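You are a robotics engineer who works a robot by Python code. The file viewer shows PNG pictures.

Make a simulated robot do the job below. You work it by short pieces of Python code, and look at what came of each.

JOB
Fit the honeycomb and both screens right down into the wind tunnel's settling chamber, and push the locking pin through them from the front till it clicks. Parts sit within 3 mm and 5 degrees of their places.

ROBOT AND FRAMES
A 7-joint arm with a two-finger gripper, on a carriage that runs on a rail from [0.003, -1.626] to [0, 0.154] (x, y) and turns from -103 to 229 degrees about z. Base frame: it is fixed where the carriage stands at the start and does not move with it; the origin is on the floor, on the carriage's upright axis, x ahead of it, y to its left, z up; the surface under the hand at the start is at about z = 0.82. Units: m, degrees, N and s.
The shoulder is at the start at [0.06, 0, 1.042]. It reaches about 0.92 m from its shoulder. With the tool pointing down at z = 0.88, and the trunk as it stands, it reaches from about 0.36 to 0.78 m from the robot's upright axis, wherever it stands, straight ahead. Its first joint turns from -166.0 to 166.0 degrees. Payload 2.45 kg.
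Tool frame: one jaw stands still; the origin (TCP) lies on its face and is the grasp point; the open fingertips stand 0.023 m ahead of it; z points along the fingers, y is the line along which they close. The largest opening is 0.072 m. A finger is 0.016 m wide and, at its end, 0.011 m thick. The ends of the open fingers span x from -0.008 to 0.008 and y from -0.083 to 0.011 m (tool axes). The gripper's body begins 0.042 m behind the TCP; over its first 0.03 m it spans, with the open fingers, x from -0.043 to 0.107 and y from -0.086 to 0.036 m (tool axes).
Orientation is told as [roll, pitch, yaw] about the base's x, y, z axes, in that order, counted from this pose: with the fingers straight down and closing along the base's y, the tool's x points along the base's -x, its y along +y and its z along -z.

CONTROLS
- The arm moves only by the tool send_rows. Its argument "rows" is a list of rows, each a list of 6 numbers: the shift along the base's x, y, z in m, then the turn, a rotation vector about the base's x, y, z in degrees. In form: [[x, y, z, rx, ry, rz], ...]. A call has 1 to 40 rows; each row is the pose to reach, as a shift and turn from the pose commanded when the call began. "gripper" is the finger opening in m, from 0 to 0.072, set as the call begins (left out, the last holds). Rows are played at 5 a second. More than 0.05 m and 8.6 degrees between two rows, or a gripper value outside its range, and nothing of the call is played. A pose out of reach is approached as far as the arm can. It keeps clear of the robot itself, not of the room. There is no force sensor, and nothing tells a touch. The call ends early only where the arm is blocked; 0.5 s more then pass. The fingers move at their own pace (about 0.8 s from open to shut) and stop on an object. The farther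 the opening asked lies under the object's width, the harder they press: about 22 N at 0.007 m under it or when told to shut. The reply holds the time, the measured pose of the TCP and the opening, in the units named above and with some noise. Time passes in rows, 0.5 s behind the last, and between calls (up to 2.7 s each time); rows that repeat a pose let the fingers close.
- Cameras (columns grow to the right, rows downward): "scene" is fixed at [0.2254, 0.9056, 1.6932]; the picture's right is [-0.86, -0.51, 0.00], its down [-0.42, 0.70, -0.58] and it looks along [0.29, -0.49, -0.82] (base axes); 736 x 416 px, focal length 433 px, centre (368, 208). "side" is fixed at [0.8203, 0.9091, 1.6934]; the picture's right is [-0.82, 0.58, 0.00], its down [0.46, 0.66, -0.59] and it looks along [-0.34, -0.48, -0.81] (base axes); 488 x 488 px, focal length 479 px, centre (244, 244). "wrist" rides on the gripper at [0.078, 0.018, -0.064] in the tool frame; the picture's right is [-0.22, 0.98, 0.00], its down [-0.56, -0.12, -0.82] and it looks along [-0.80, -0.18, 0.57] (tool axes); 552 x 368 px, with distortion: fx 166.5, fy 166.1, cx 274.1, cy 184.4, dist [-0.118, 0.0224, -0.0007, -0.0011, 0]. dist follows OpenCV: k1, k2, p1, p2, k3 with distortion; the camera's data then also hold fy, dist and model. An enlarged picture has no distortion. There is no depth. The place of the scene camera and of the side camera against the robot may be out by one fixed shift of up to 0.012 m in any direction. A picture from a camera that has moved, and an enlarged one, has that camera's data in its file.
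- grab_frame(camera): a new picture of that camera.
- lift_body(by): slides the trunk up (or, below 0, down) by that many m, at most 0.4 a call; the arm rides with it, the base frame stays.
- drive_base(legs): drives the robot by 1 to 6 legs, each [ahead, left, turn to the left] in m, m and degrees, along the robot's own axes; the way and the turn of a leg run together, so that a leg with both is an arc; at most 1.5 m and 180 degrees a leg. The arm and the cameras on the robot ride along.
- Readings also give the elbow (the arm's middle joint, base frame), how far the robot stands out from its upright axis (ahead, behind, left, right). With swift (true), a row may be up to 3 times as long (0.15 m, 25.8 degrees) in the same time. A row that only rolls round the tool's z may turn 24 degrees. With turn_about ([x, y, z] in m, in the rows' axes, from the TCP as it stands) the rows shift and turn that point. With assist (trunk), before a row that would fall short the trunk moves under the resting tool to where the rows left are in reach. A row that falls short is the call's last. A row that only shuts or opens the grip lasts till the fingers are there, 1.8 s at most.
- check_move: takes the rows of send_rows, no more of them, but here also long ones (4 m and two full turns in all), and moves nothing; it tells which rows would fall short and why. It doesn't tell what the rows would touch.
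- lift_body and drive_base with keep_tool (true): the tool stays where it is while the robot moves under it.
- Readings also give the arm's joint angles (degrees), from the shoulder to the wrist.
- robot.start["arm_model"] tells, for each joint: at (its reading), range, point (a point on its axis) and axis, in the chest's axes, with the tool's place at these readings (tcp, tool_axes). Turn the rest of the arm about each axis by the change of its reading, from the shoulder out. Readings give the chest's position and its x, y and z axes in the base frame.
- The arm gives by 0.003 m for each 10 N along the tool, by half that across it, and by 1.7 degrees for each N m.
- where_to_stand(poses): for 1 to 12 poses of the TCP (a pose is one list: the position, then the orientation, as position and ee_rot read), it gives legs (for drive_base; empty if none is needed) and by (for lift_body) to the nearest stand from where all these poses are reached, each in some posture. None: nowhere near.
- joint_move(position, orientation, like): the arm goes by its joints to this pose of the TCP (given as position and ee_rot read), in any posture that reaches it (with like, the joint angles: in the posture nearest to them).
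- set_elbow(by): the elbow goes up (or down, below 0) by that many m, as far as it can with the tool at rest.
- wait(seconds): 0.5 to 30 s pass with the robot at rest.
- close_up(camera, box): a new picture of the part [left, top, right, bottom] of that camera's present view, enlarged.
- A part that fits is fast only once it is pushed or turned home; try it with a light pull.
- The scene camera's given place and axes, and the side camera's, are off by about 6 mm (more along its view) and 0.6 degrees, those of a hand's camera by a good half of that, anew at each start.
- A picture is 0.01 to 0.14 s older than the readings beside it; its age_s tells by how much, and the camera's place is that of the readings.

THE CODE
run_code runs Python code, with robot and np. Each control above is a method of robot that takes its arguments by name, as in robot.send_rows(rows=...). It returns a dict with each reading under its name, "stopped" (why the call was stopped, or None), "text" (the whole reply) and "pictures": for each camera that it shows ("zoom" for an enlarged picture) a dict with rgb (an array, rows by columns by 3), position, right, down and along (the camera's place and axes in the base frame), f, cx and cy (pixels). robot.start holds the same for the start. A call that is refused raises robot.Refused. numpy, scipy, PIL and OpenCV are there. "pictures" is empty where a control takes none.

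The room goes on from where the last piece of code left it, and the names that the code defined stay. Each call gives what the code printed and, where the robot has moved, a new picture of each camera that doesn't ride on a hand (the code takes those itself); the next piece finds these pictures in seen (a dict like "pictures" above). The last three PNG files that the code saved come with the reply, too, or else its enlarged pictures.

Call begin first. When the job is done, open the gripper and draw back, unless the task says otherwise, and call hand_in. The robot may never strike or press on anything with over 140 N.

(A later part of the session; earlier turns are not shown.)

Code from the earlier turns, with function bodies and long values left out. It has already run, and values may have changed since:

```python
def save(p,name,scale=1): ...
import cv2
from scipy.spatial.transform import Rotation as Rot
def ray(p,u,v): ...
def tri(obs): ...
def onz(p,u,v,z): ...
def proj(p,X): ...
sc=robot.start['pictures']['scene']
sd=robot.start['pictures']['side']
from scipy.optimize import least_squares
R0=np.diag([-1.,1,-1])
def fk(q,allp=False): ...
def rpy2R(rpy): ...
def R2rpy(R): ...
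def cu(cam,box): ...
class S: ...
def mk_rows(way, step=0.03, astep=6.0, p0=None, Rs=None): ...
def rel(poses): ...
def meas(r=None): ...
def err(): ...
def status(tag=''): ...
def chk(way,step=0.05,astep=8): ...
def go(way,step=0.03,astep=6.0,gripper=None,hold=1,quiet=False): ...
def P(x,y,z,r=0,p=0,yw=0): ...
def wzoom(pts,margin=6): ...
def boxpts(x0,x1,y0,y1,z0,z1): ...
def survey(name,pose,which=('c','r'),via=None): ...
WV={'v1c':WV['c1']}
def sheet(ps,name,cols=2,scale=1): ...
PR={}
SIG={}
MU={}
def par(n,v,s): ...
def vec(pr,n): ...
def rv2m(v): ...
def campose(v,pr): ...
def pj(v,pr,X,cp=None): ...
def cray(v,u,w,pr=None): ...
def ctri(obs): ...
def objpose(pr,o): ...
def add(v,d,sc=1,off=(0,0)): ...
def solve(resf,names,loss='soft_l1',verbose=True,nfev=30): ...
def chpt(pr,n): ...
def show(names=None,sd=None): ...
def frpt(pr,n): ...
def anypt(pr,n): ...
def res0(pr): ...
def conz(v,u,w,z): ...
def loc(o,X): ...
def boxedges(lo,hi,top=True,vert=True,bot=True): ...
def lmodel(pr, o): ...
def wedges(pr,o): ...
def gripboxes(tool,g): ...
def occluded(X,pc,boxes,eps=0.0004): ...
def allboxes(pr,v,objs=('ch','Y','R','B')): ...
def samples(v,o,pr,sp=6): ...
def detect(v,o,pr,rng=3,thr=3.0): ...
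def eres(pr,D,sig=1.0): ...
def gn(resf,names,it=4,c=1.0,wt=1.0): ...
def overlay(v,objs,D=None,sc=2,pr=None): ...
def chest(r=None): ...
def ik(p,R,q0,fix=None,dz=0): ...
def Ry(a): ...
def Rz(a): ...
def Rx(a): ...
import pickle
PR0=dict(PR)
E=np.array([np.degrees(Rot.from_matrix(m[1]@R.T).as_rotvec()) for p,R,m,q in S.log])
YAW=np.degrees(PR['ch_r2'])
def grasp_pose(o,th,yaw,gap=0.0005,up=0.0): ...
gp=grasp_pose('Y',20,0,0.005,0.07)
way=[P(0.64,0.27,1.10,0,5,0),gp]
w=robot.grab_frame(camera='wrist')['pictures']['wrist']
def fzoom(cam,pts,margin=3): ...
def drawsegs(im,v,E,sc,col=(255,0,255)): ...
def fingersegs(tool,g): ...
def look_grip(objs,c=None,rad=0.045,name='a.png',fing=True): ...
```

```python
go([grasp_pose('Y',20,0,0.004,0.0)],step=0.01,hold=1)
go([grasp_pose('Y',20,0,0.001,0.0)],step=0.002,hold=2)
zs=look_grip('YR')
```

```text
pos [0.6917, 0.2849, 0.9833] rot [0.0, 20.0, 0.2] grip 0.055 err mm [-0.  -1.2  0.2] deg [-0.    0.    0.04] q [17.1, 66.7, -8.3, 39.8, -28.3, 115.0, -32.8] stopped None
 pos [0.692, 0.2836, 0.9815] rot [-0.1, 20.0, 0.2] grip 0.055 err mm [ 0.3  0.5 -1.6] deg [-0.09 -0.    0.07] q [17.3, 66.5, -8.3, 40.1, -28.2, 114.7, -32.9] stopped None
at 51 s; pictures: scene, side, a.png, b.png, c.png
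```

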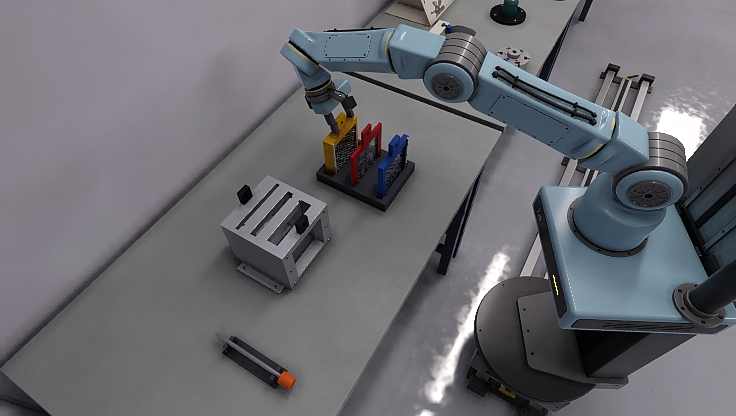

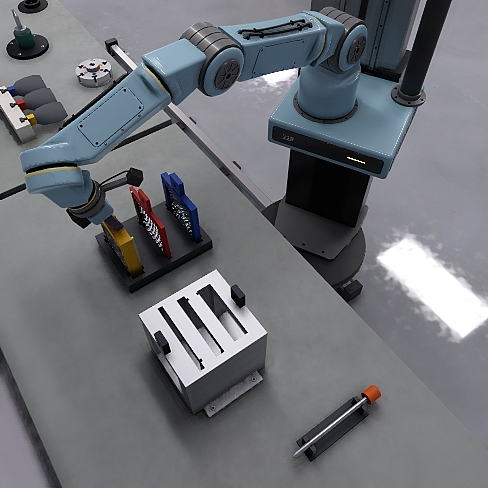

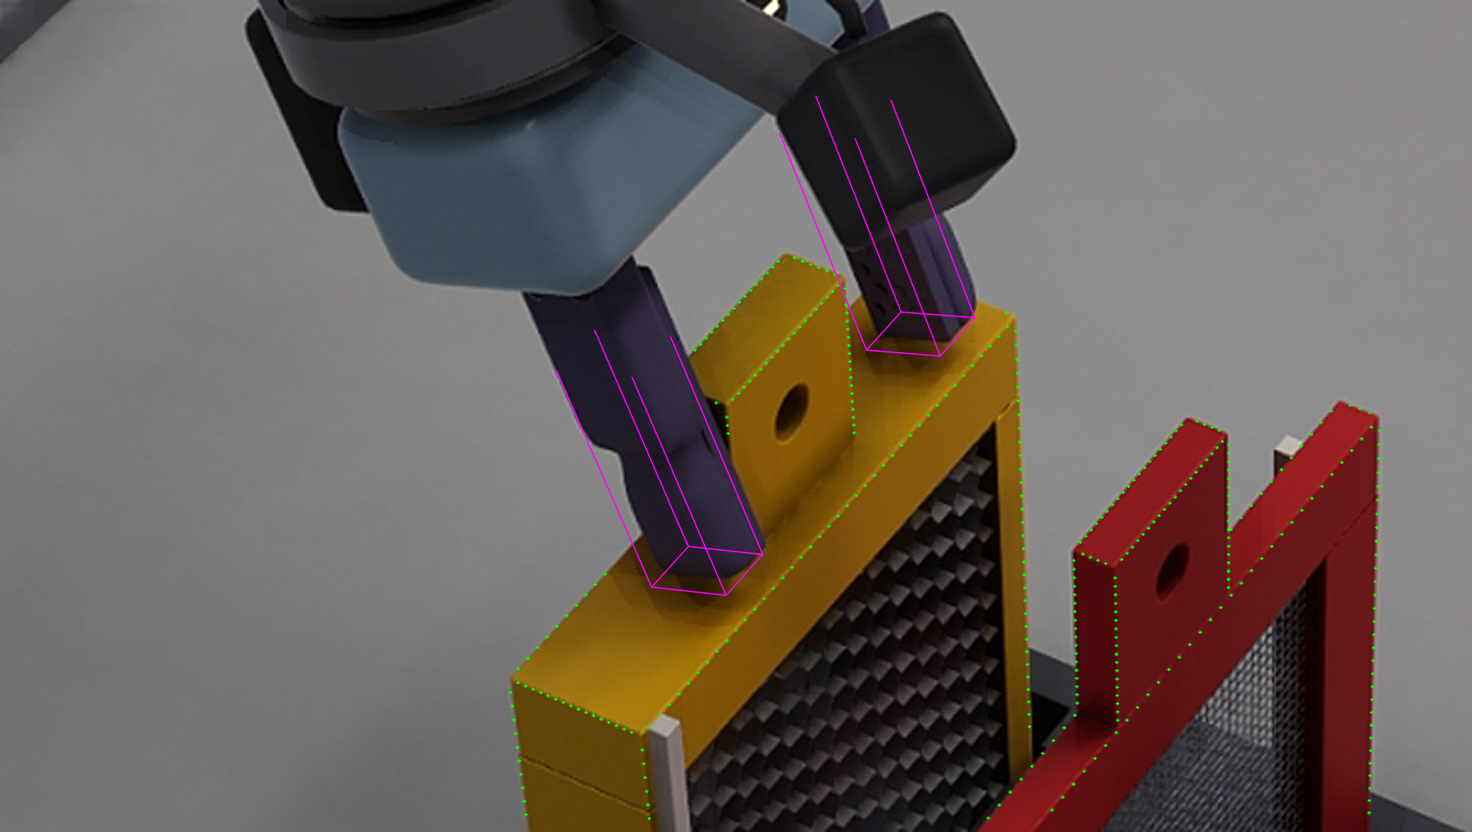

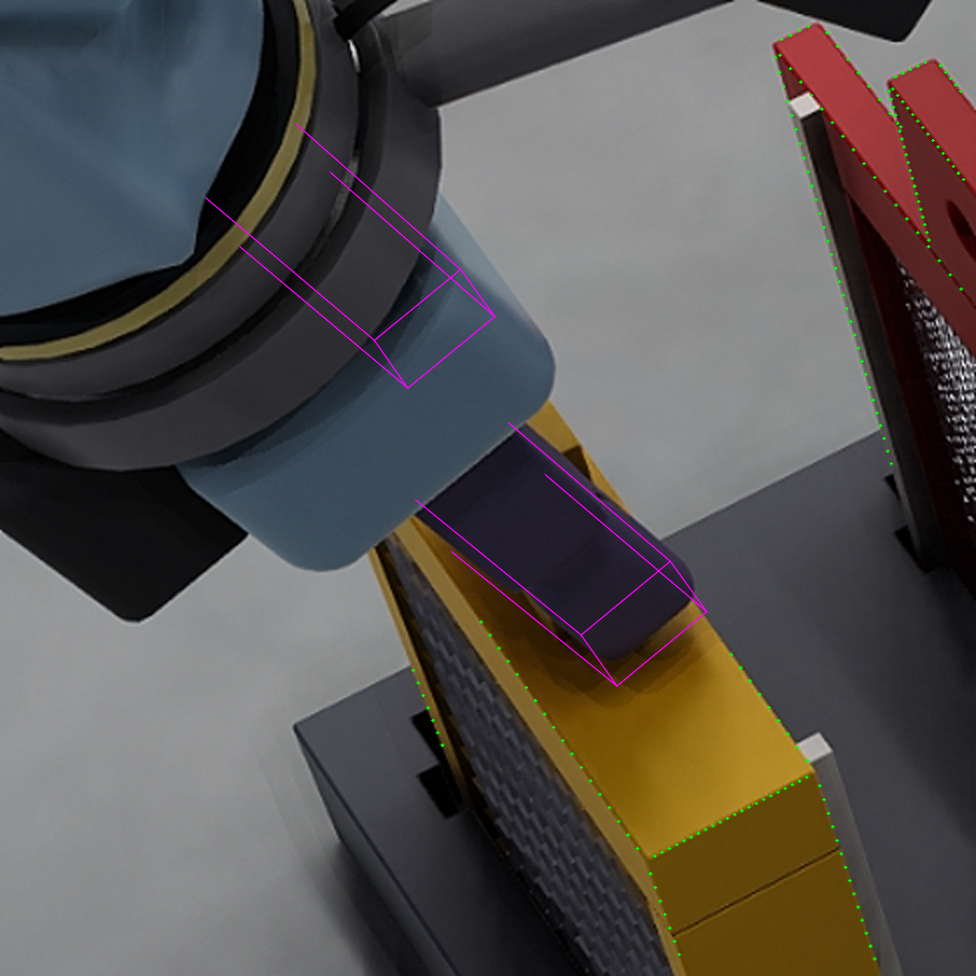

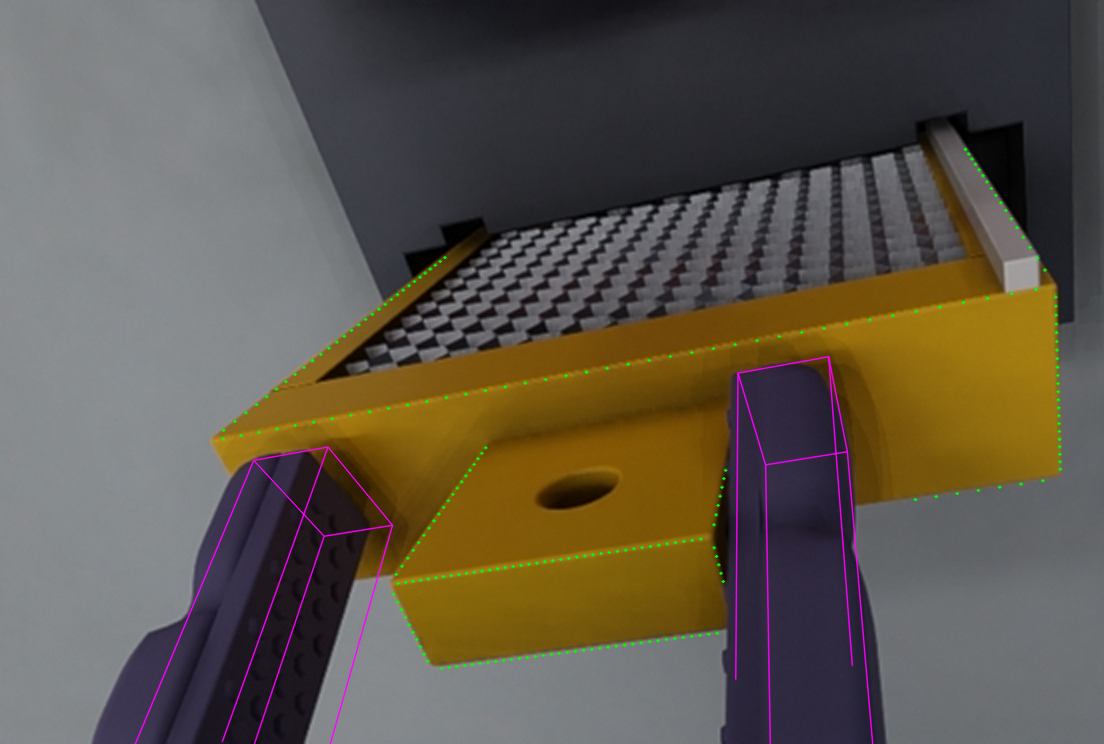

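```python
for k,v in list(WV.items())+[('now',zs[2])]:
    if k[-1]=='w' or k=='now':
        p,R=v['tool'];Rc=np.stack([v['right'],v['down'],v['along']],1)
        print(k,((np.array(v['position'])-p)@R*1000).round(2),(R.T@Rc)[:,2],(R.T@Rc)[:,0])
go([(S.p,S.R)],gripper=0.026,hold=5)
zs=look_grip('YR')
```

```text
v2w [ 80.21  17.71 -64.  ] [-0.8004 -0.1778  0.5724] [-0.2161  0.9764  0.0011]
v3w [ 78.04  19.79 -64.16] [-0.7985 -0.1788  0.5748] [-0.218   0.9759  0.0009]
v5w [ 78.49  16.96 -62.89] [-0.7995 -0.179   0.5734] [-0.218   0.9759  0.0009]
v4w [ 78.51  14.64 -64.81] [-0.7993 -0.177   0.5743] [-0.2167  0.9762 -0.0008]
v6w [ 76.38  16.65 -64.5 ] [-0.8012 -0.1754  0.5722] [-0.2153  0.9766 -0.002 ]
v7w [ 76.57  17.79 -64.6 ] [-0.8005 -0.1772  0.5725] [-0.2154  0.9765  0.0008]
v8w [ 79.67  16.04 -65.41] [-0.8001 -0.1793  0.5724] [-0.218   0.9759  0.0008]
v9w [ 78.55  17.29 -63.4 ] [-0.7991 -0.1796  0.5738] [-0.2179  0.9759  0.002 ]
now [ 79.4   16.07 -64.56] [-0.8002 -0.178   0.5726] [-0.219   0.9758 -0.0028]
 pos [0.692, 0.2835, 0.9815] rot [-0.1, 20.0, 0.2] grip 0.0357 err mm [ 0.3  0.4 -1.6] deg [-0.09 -0.    0.07] q [17.3, 66.5, -8.3, 40.1, -28.2, 114.7, -32.9] stopped None
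at 52 s; pictures: scene, side, a.png, b.png, c.png
```

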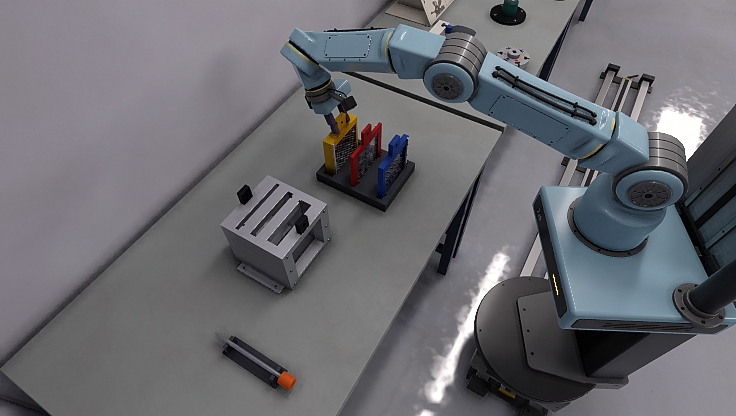

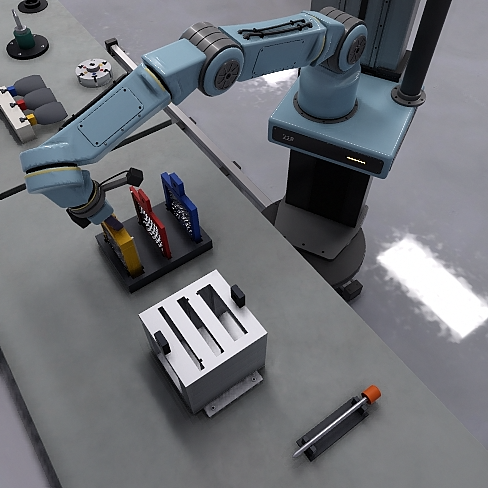

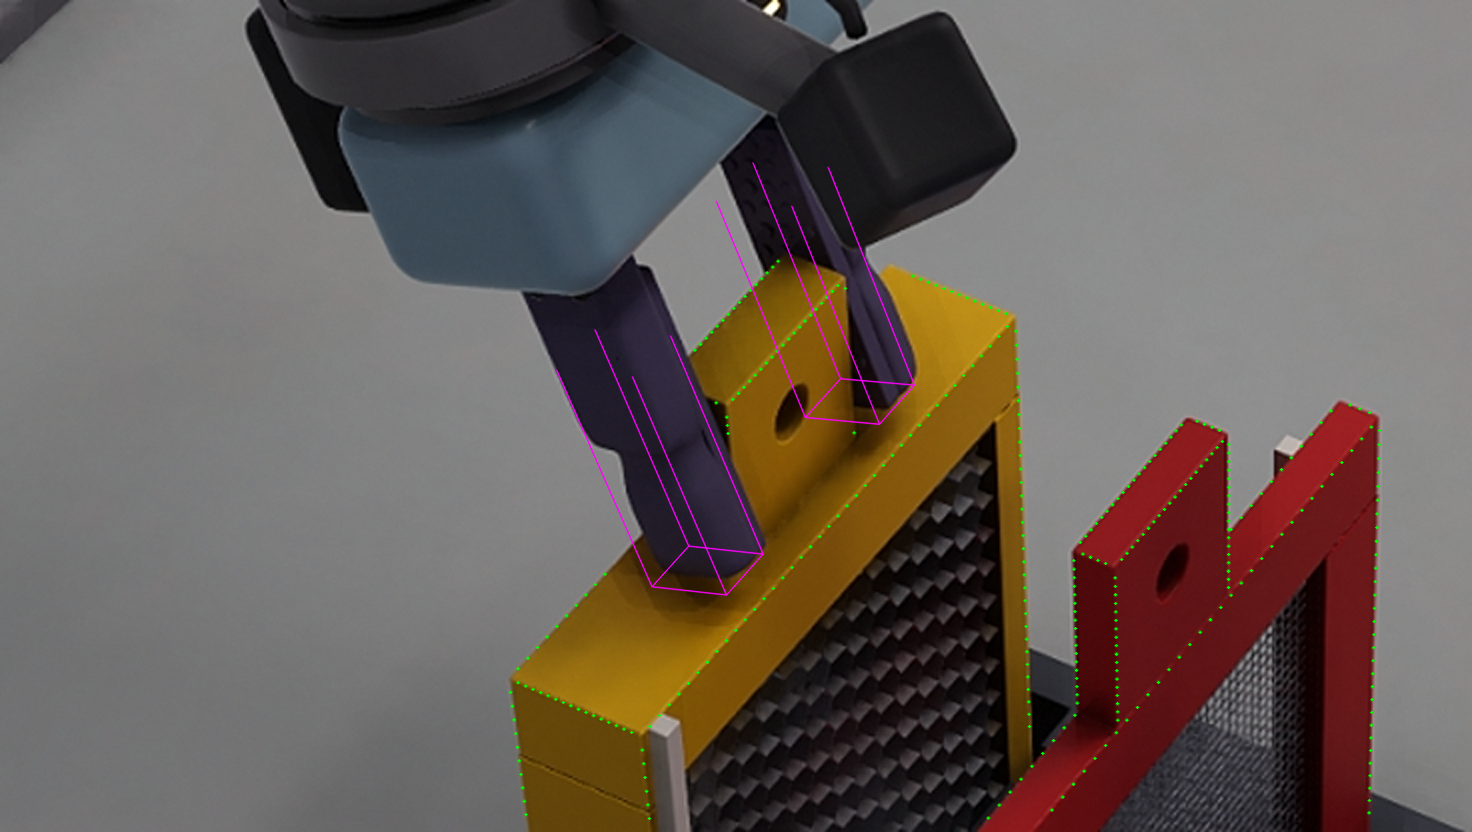

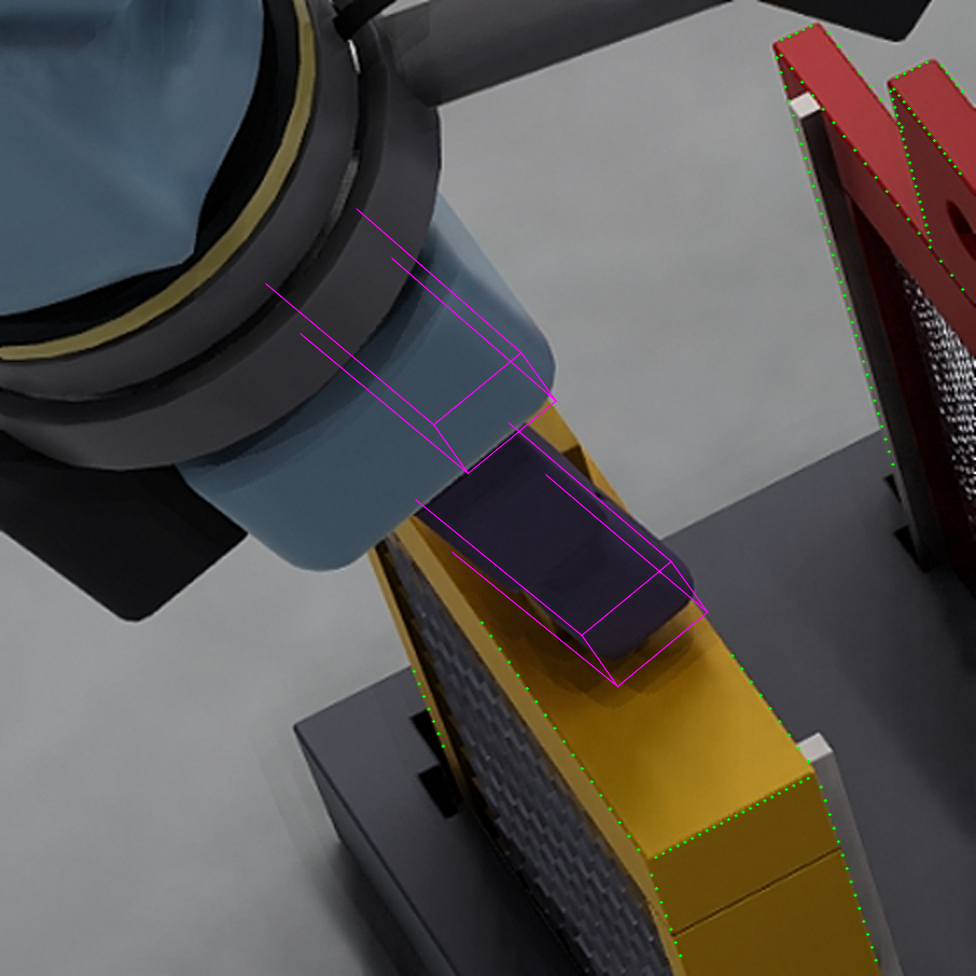

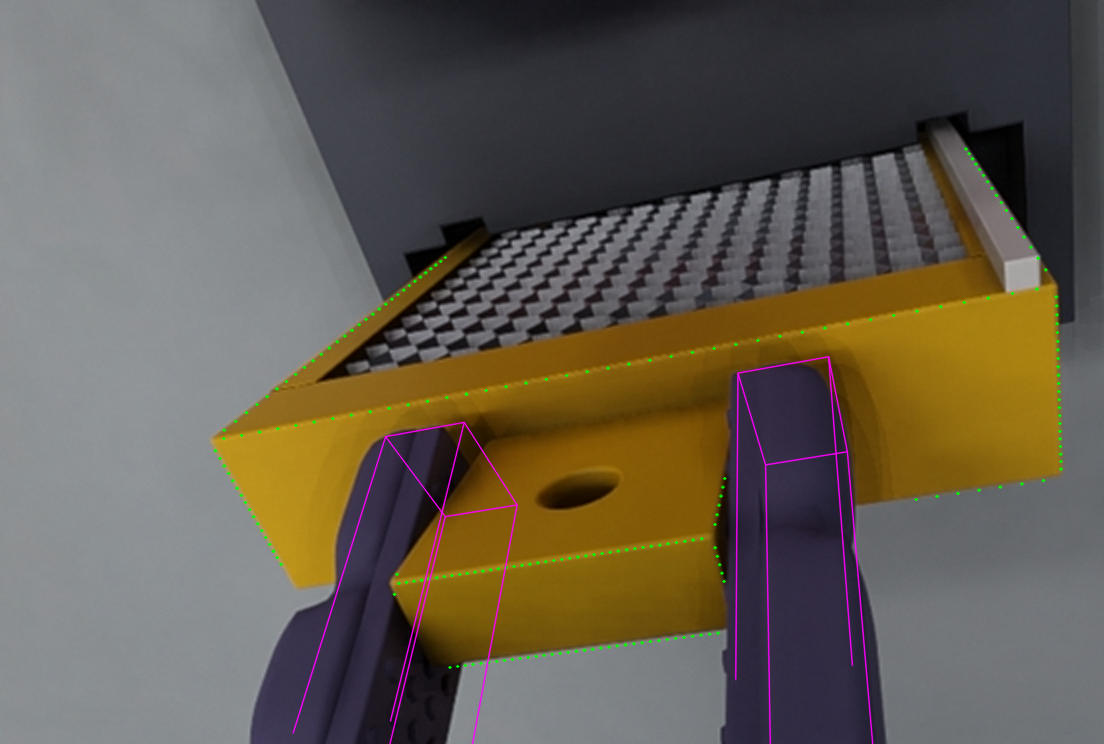

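```python
def attach(o):
    t,R=objpose(PR,o); S.rel=(S.R.T@(t-S.p),S.R.T@R); S.o=o
def setpose(o,t,R):
    rv=Rot.from_matrix(R).as_rotvec()
    for i in range(3):
        PR[f'{o}_t{i}']=MU[f'{o}_t{i}']=t[i];PR[f'{o}_r{i}']=MU[f'{o}_r{i}']=rv[i]
def predict():
    t=S.p+S.R@S.rel[0];R=S.R@S.rel[1];setpose(S.o,t,R);return t,R
def tool_for(t,R):
    Rt=R@S.rel[1].T;return np.array(t)-Rt@S.rel[0],Rt
attach('Y')
go([(S.p+[0,0,0.01],S.R)],step=0.003,hold=0)
go([(S.p+[0,0,0.045],S.R)],step=0.009,hold=2)
predict()
def objpts(o): return wedges(PR,o).reshape(-1,3)
zs=[fzoom('scene',objpts('Y')),fzoom('side',objpts('Y'))]
save({'rgb':overlay(zs[0],'Y')},'a.png');save({'rgb':overlay(zs[1],'Y')},'b.png')
W2=(np.array([0.665,0.29,1.17]),Ry(4)@R0)
print(chk([W2,(np.array([0.62,0.33,1.19]),Rz(85)@Ry(4)@R0),(np.array([0.58,0.42,1.19]),Rz(150)@Ry(12)@R0)]))
```

```text
pos [0.6914, 0.2834, 0.9932] rot [-0.1, 20.0, 0.2] grip 0.0357 err mm [-0.3  0.3  0.1] deg [-0.09 -0.    0.07] q [17.3, 66.0, -8.5, 39.4, -29.1, 116.5, -33.8] stopped None
 pos [0.692, 0.2822, 1.0378] rot [-0.1, 20.0, 0.1] grip 0.0357 err mm [ 0.3 -0.9 -0.3] deg [-0.09 -0.   -0.03] q [17.3, 64.5, -9.5, 34.7, -34.0, 126.1, -39.0] stopped None
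every row is in reach
at 55 s; pictures: scene, side, a.png, b.png
```

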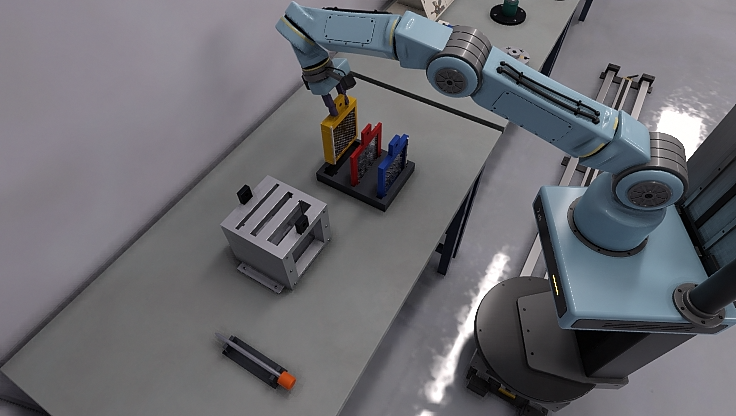

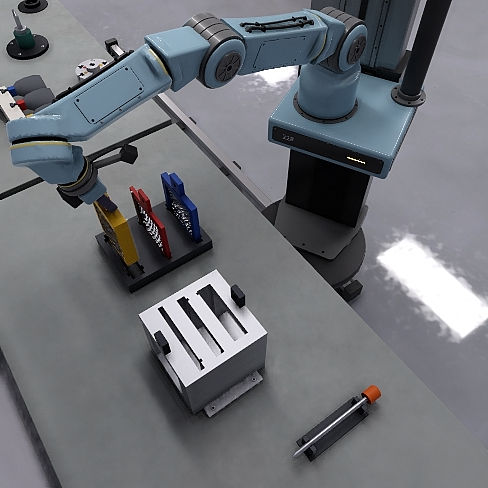

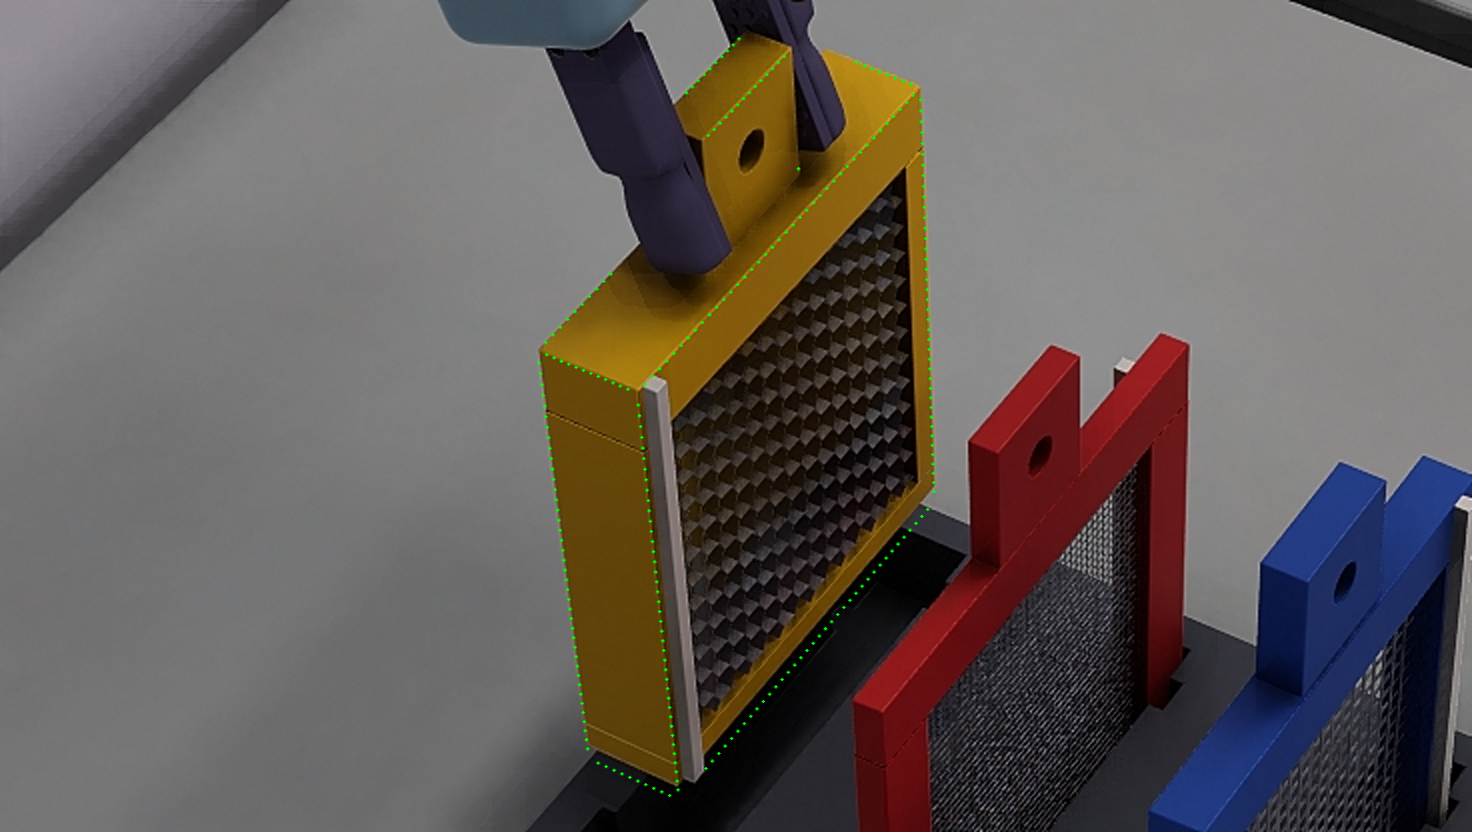

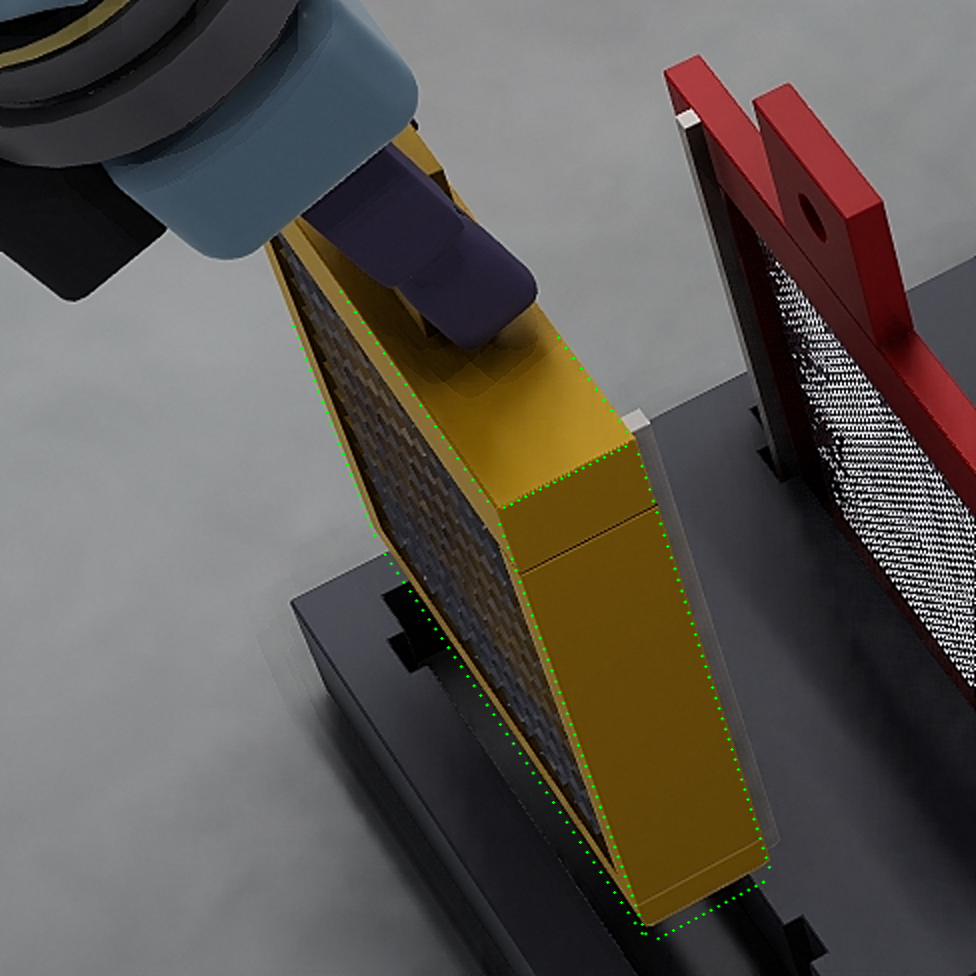

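```python
def track(o,views,extra=(),rngs=(6,4,2,2),other=(),verbose=True):
    names=[f'{o}_{a}{i}' for a in 'tr' for i in range(3)]+list(extra)
    for i in range(3): SIG[f'{o}_t{i}']=0.003;SIG[f'{o}_r{i}']=0.03
    for rng in rngs:
        D=[d for v in views for oo in ([o]+list(other)) for d in [detect(v,oo,PR,rng)] if d and len(d['ii'])]
        sd=gn(lambda pr:eres(pr,D,0.5*max(1,rng/3)),names,it=2,wt=0.15)
    r_=eres(PR,D)
    if verbose: print('track',o,len(r_),'med',np.median(np.abs(r_)).round(2),'sd mm',[round(sd[n]*1000,2) for n in names[:3]])
    return sd
PR['YH']=MU['YH']=0.125
track('Y',zs,['YH']);show([n for n in PR if n[0]=='Y'])
old=S.rel;attach('Y');print((S.rel[0]-old[0])*1000,np.degrees(Rot.from_matrix(S.rel[1]@old[1].T).as_rotvec()))
go([W2],step=0.02,hold=0)
go([(np.array([0.62,0.33,1.19]),Rz(85)@Ry(4)@R0),(np.array([0.58,0.42,1.19]),Rz(150)@Ry(12)@R0)],step=0.02,astep=5)
def slot_pose(o,h):
    # pose of frame o with its bottom h above the chamber's top
    i={'Y':1,'B':2,'R':3}[o];t,R=objpose(PR,'ch');Rf=R@(np.eye(3) if o=='B' else Rz(180))
    return t+R@np.array([PR[f's{i}'],0,h+PR[o+'H']]),Rf
print(chk([tool_for(*slot_pose('Y',0.05)),tool_for(*slot_pose('Y',-0.125))]))
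```

```text
track Y 378 med 0.16 sd mm [np.float64(0.06), np.float64(0.12), np.float64(0.16)]
Y_t0 688.46; Y_t1 264.25; Y_t2 1010.18; Y_r0 1.08; Y_r1 -0.64; Y_r2 3.42; YT 12.91; YL 57.80; Ytt 5.83; Ytw 17.75; Yth 36.01; YH 125.29
[ 0.428   0.1082 -0.4444] [-0.0585  0.0374 -0.0646]
 pos [0.6648, 0.291, 1.1695] rot [-0.3, 4.1, 0.1] grip 0.0357 err mm [-0.2  1.  -0.5] deg [-0.3   0.1   0.12] q [13.8, 44.0, -10.0, 52.3, -26.8, 107.0, -27.6] stopped None
 pos [0.5804, 0.4204, 1.1892] rot [0.3, 12.1, 150.1] grip 0.0357 err mm [ 0.4  0.4 -0.8] deg [-0.3   0.06  0.04] q [12.1, 30.9, 19.2, 75.0, -46.1, 84.4, -135.9] stopped None
every row is in reach
at 64 s; pictures: scene, side
```

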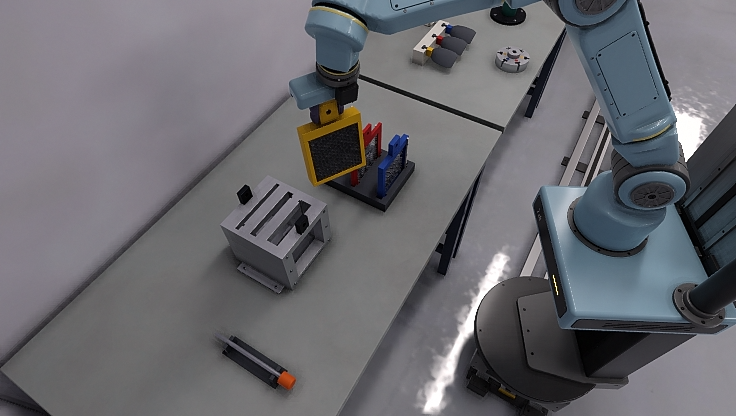

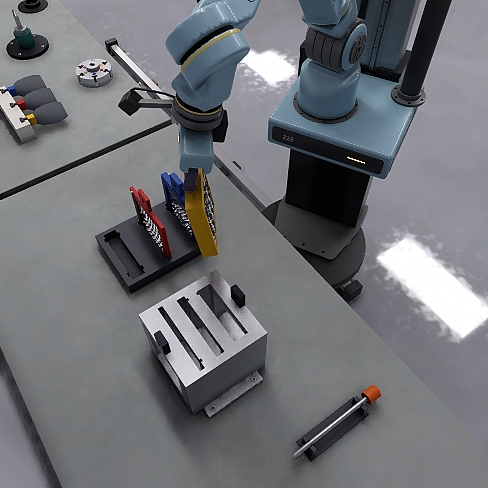

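```python
for o in 'RB': PR[o+'H']=MU[o+'H']=PR['YH']
go([tool_for(*slot_pose('Y',0.055))],step=0.02,astep=4,hold=0)
go([tool_for(*slot_pose('Y',0.012))],step=0.01,hold=3)
def measure(o,wrist=True,draw=True,rngs=(6,4,2,2)):
    predict();pts=objpts(o);ct=PR['ch_t2']
    pts=pts.copy();pts[:,2]=np.maximum(pts[:,2],ct)
    t,_=objpose(PR,o);low=pts.copy();low[:,2]=np.where(low[:,2]<t[2]-0.005,ct,np.minimum(low[:,2],ct+0.05))
    low=np.vstack([low,low+[0.012,0.008,0],low-[0.012,0.008,0]])
    vs=[fzoom('scene',pts),fzoom('side',pts),fzoom('scene',low,1),fzoom('side',low,1)]
    extra=[]
    if wrist:
        tt,_=objpose(PR,'ch');z,w=wzoom(np.vstack([boxpts(t[0]-0.04,t[0]+0.04,tt[1]-0.08,tt[1]+0.08,ct,ct+0.01)]),2);z['grip']=S.last['grip_width'];z['id']='vx';vs.append(z)
        for i in range(3): par(f'vx_t{i}',0,0.001);par(f'vx_r{i}',0,0.003);extra+=[f'vx_t{i}',f'vx_r{i}']
        for rng in (5,3,2):
            D=[detect(z,'ch',PR,rng)];gn(lambda pr:eres(pr,D,0.5*max(1,rng/3)),extra,it=2,wt=0.15)
    p0=objpose(PR,o)
    track(o,vs,extra,rngs=rngs,other=['ch'])
    report(o)
    t,R=objpose(PR,o);print(' vs predicted mm',((t-p0[0])*1000).round(2),'deg',np.degrees(Rot.from_matrix(R@p0[1].T).as_rotvec()).round(2))
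    if draw:
        sheet([overlay(vs[1],[o,'ch']),overlay(vs[3],[o,'ch'])],'a.png');save({'rgb':overlay(vs[2],[o,'ch'])},'b.png')
        if wrist: save({'rgb':overlay(vs[4],[o,'ch'])},'c.png')
    return vs
def report(o):
    t,R=objpose(PR,o);ts,Rs=slot_pose(o,0);H=PR[o+'H'];tc,Rc=objpose(PR,'ch')
    b=(t+R@[0,0,-H]-(ts+Rs@[0,0,-H]))@Rc
    print(' bottom centre rel. slot mm',(b*1000).round(2),'top',((t-ts)@Rc*1000).round(2),'tilt deg',np.degrees(Rot.from_matrix(R@Rs.T).as_rotvec()).round(2))
vs=measure('Y')
```

```text
pos [0.6201, 0.5347, 1.1689] rot [-0.1, 20.1, 179.9] grip 0.0357 err mm [ 0.5 -0.2  0.2] deg [ 0.02 -0.02 -0.19] q [4.2, 41.8, 23.1, 60.9, -52.8, 78.1, -153.1] stopped None
 pos [0.6182, 0.5344, 1.1248] rot [-0.1, 20.1, 179.8] grip 0.0357 err mm [-1.4 -0.5 -0.9] deg [ 0.02 -0.02 -0.29] q [4.8, 42.9, 23.1, 66.8, -52.1, 70.5, -147.2] stopped None
track Y 1910 med 0.25 sd mm [np.float64(0.04), np.float64(0.06), np.float64(0.07)]
 bottom centre rel. slot mm [-1.82 -2.12 12.31] top [-2.02 -2.35 12.3 ] tilt deg [ 0.11 -0.09 -0.18]
 vs predicted mm [-2.01 -2.36  0.3 ] deg [ 0.11 -0.09 -0.18]
at 68 s; pictures: scene, side, a.png, b.png, c.png
```

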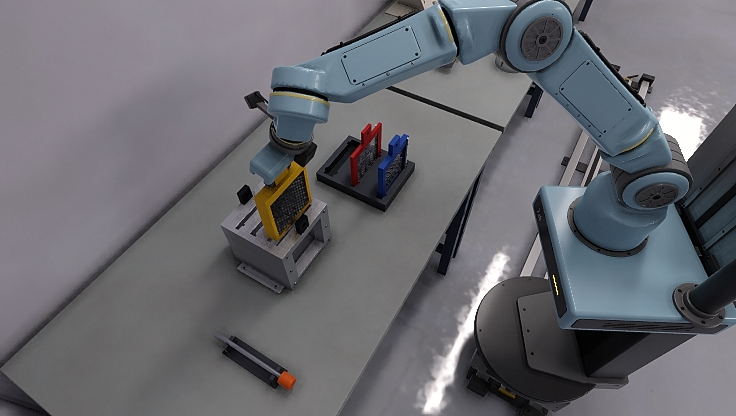

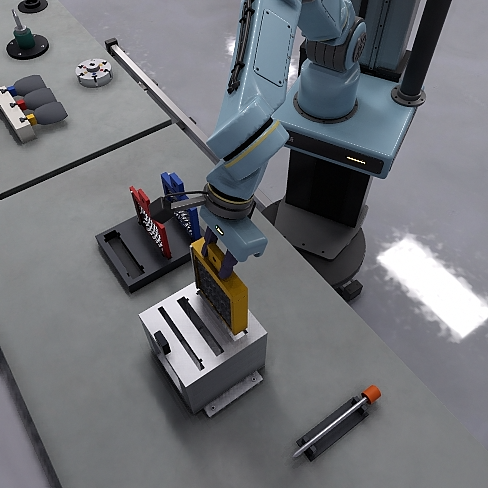

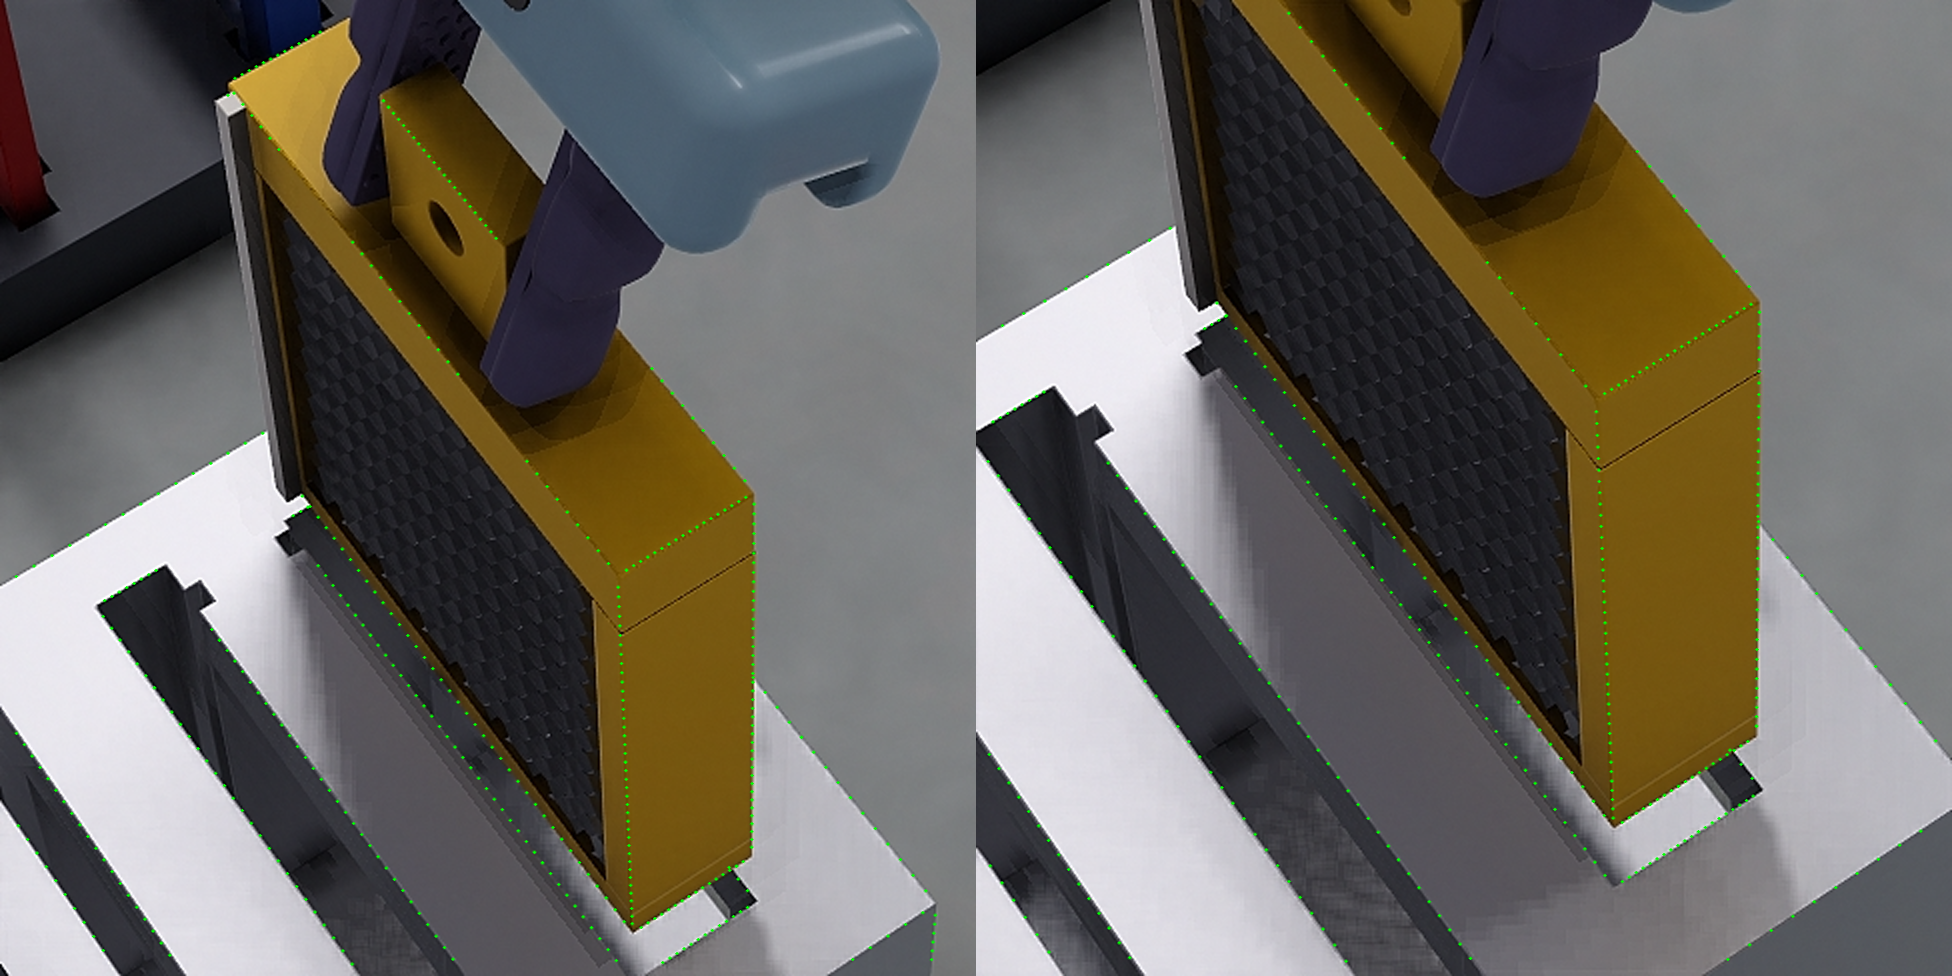

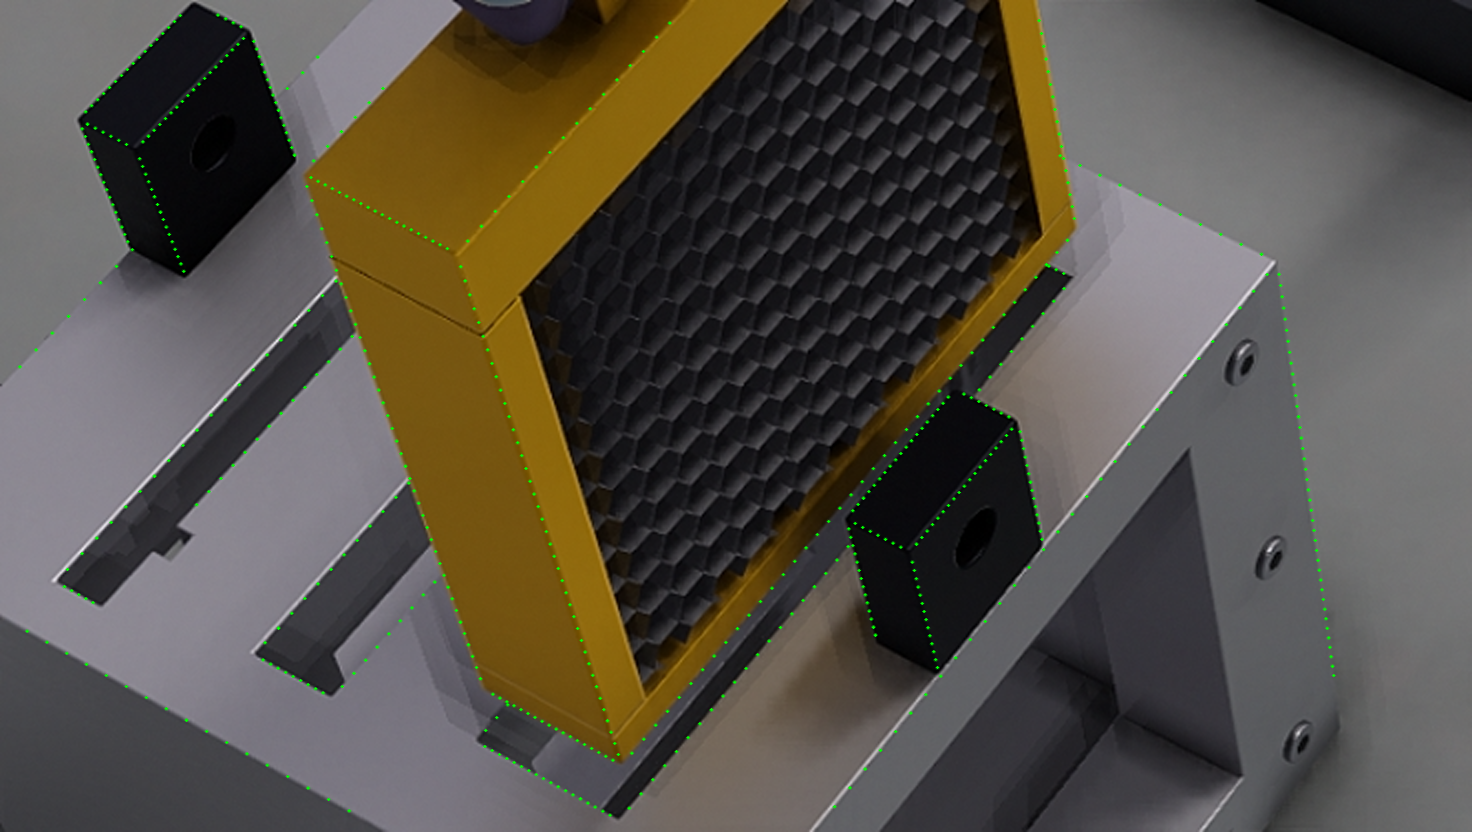

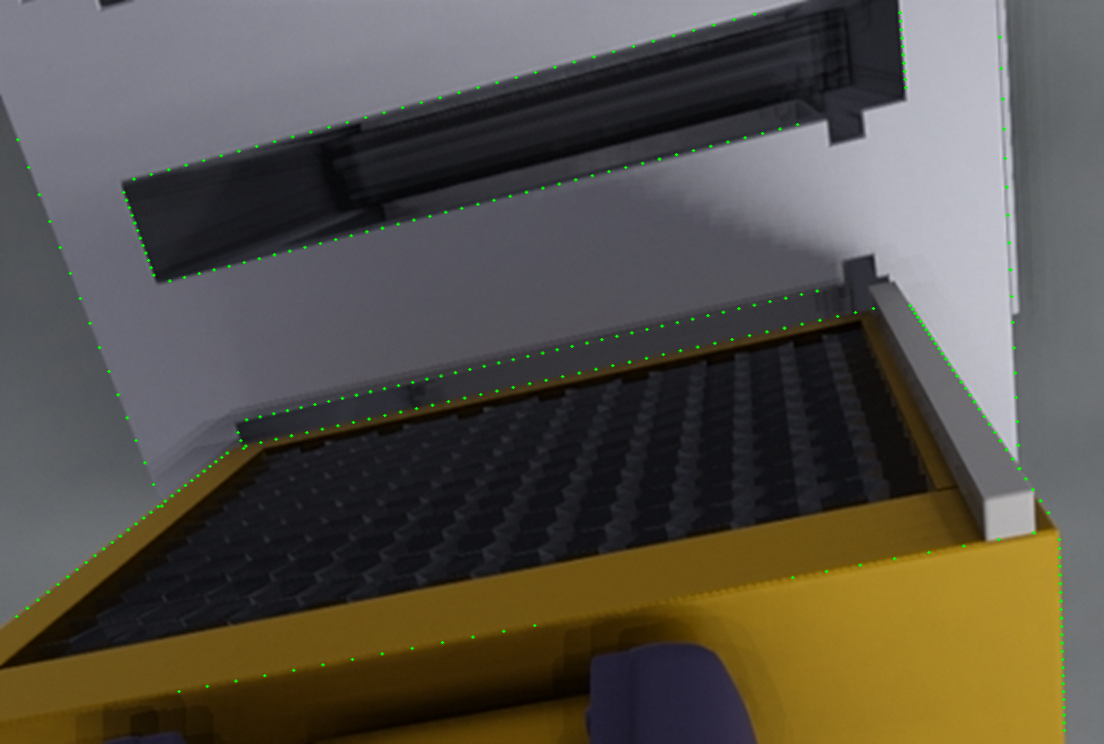

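```python
attach('Y')
go([tool_for(*slot_pose('Y',0.008))],step=0.003,hold=1)
go([tool_for(*slot_pose('Y',0.003))],step=0.002,hold=3)
vs=measure('Y')
```

```text
pos [0.622, 0.5389, 1.1213] rot [-0.1, 20.1, -179.6] grip 0.0357 err mm [ 0.2  1.6 -0.1] deg [ 0.13 -0.11  0.13] q [4.6, 43.6, 23.1, 66.2, -52.2, 70.3, -147.5] stopped None
 pos [0.6214, 0.537, 1.1154] rot [-0.1, 20.1, -179.6] grip 0.0357 err mm [-0.4 -0.3 -1. ] deg [ 0.13 -0.11  0.13] q [4.7, 43.8, 23.1, 66.8, -52.2, 69.5, -146.9] stopped None
track Y 1809 med 0.26 sd mm [np.float64(0.04), np.float64(0.06), np.float64(0.07)]
 bottom centre rel. slot mm [0.66 0.37 2.83] top [0.48 0.19 2.83] tilt deg [ 0.08 -0.08  0.34]
 vs predicted mm [ 0.48  0.19 -0.17] deg [ 0.08 -0.08  0.34]
at 70 s; pictures: scene, side, a.png, b.png, c.png
```

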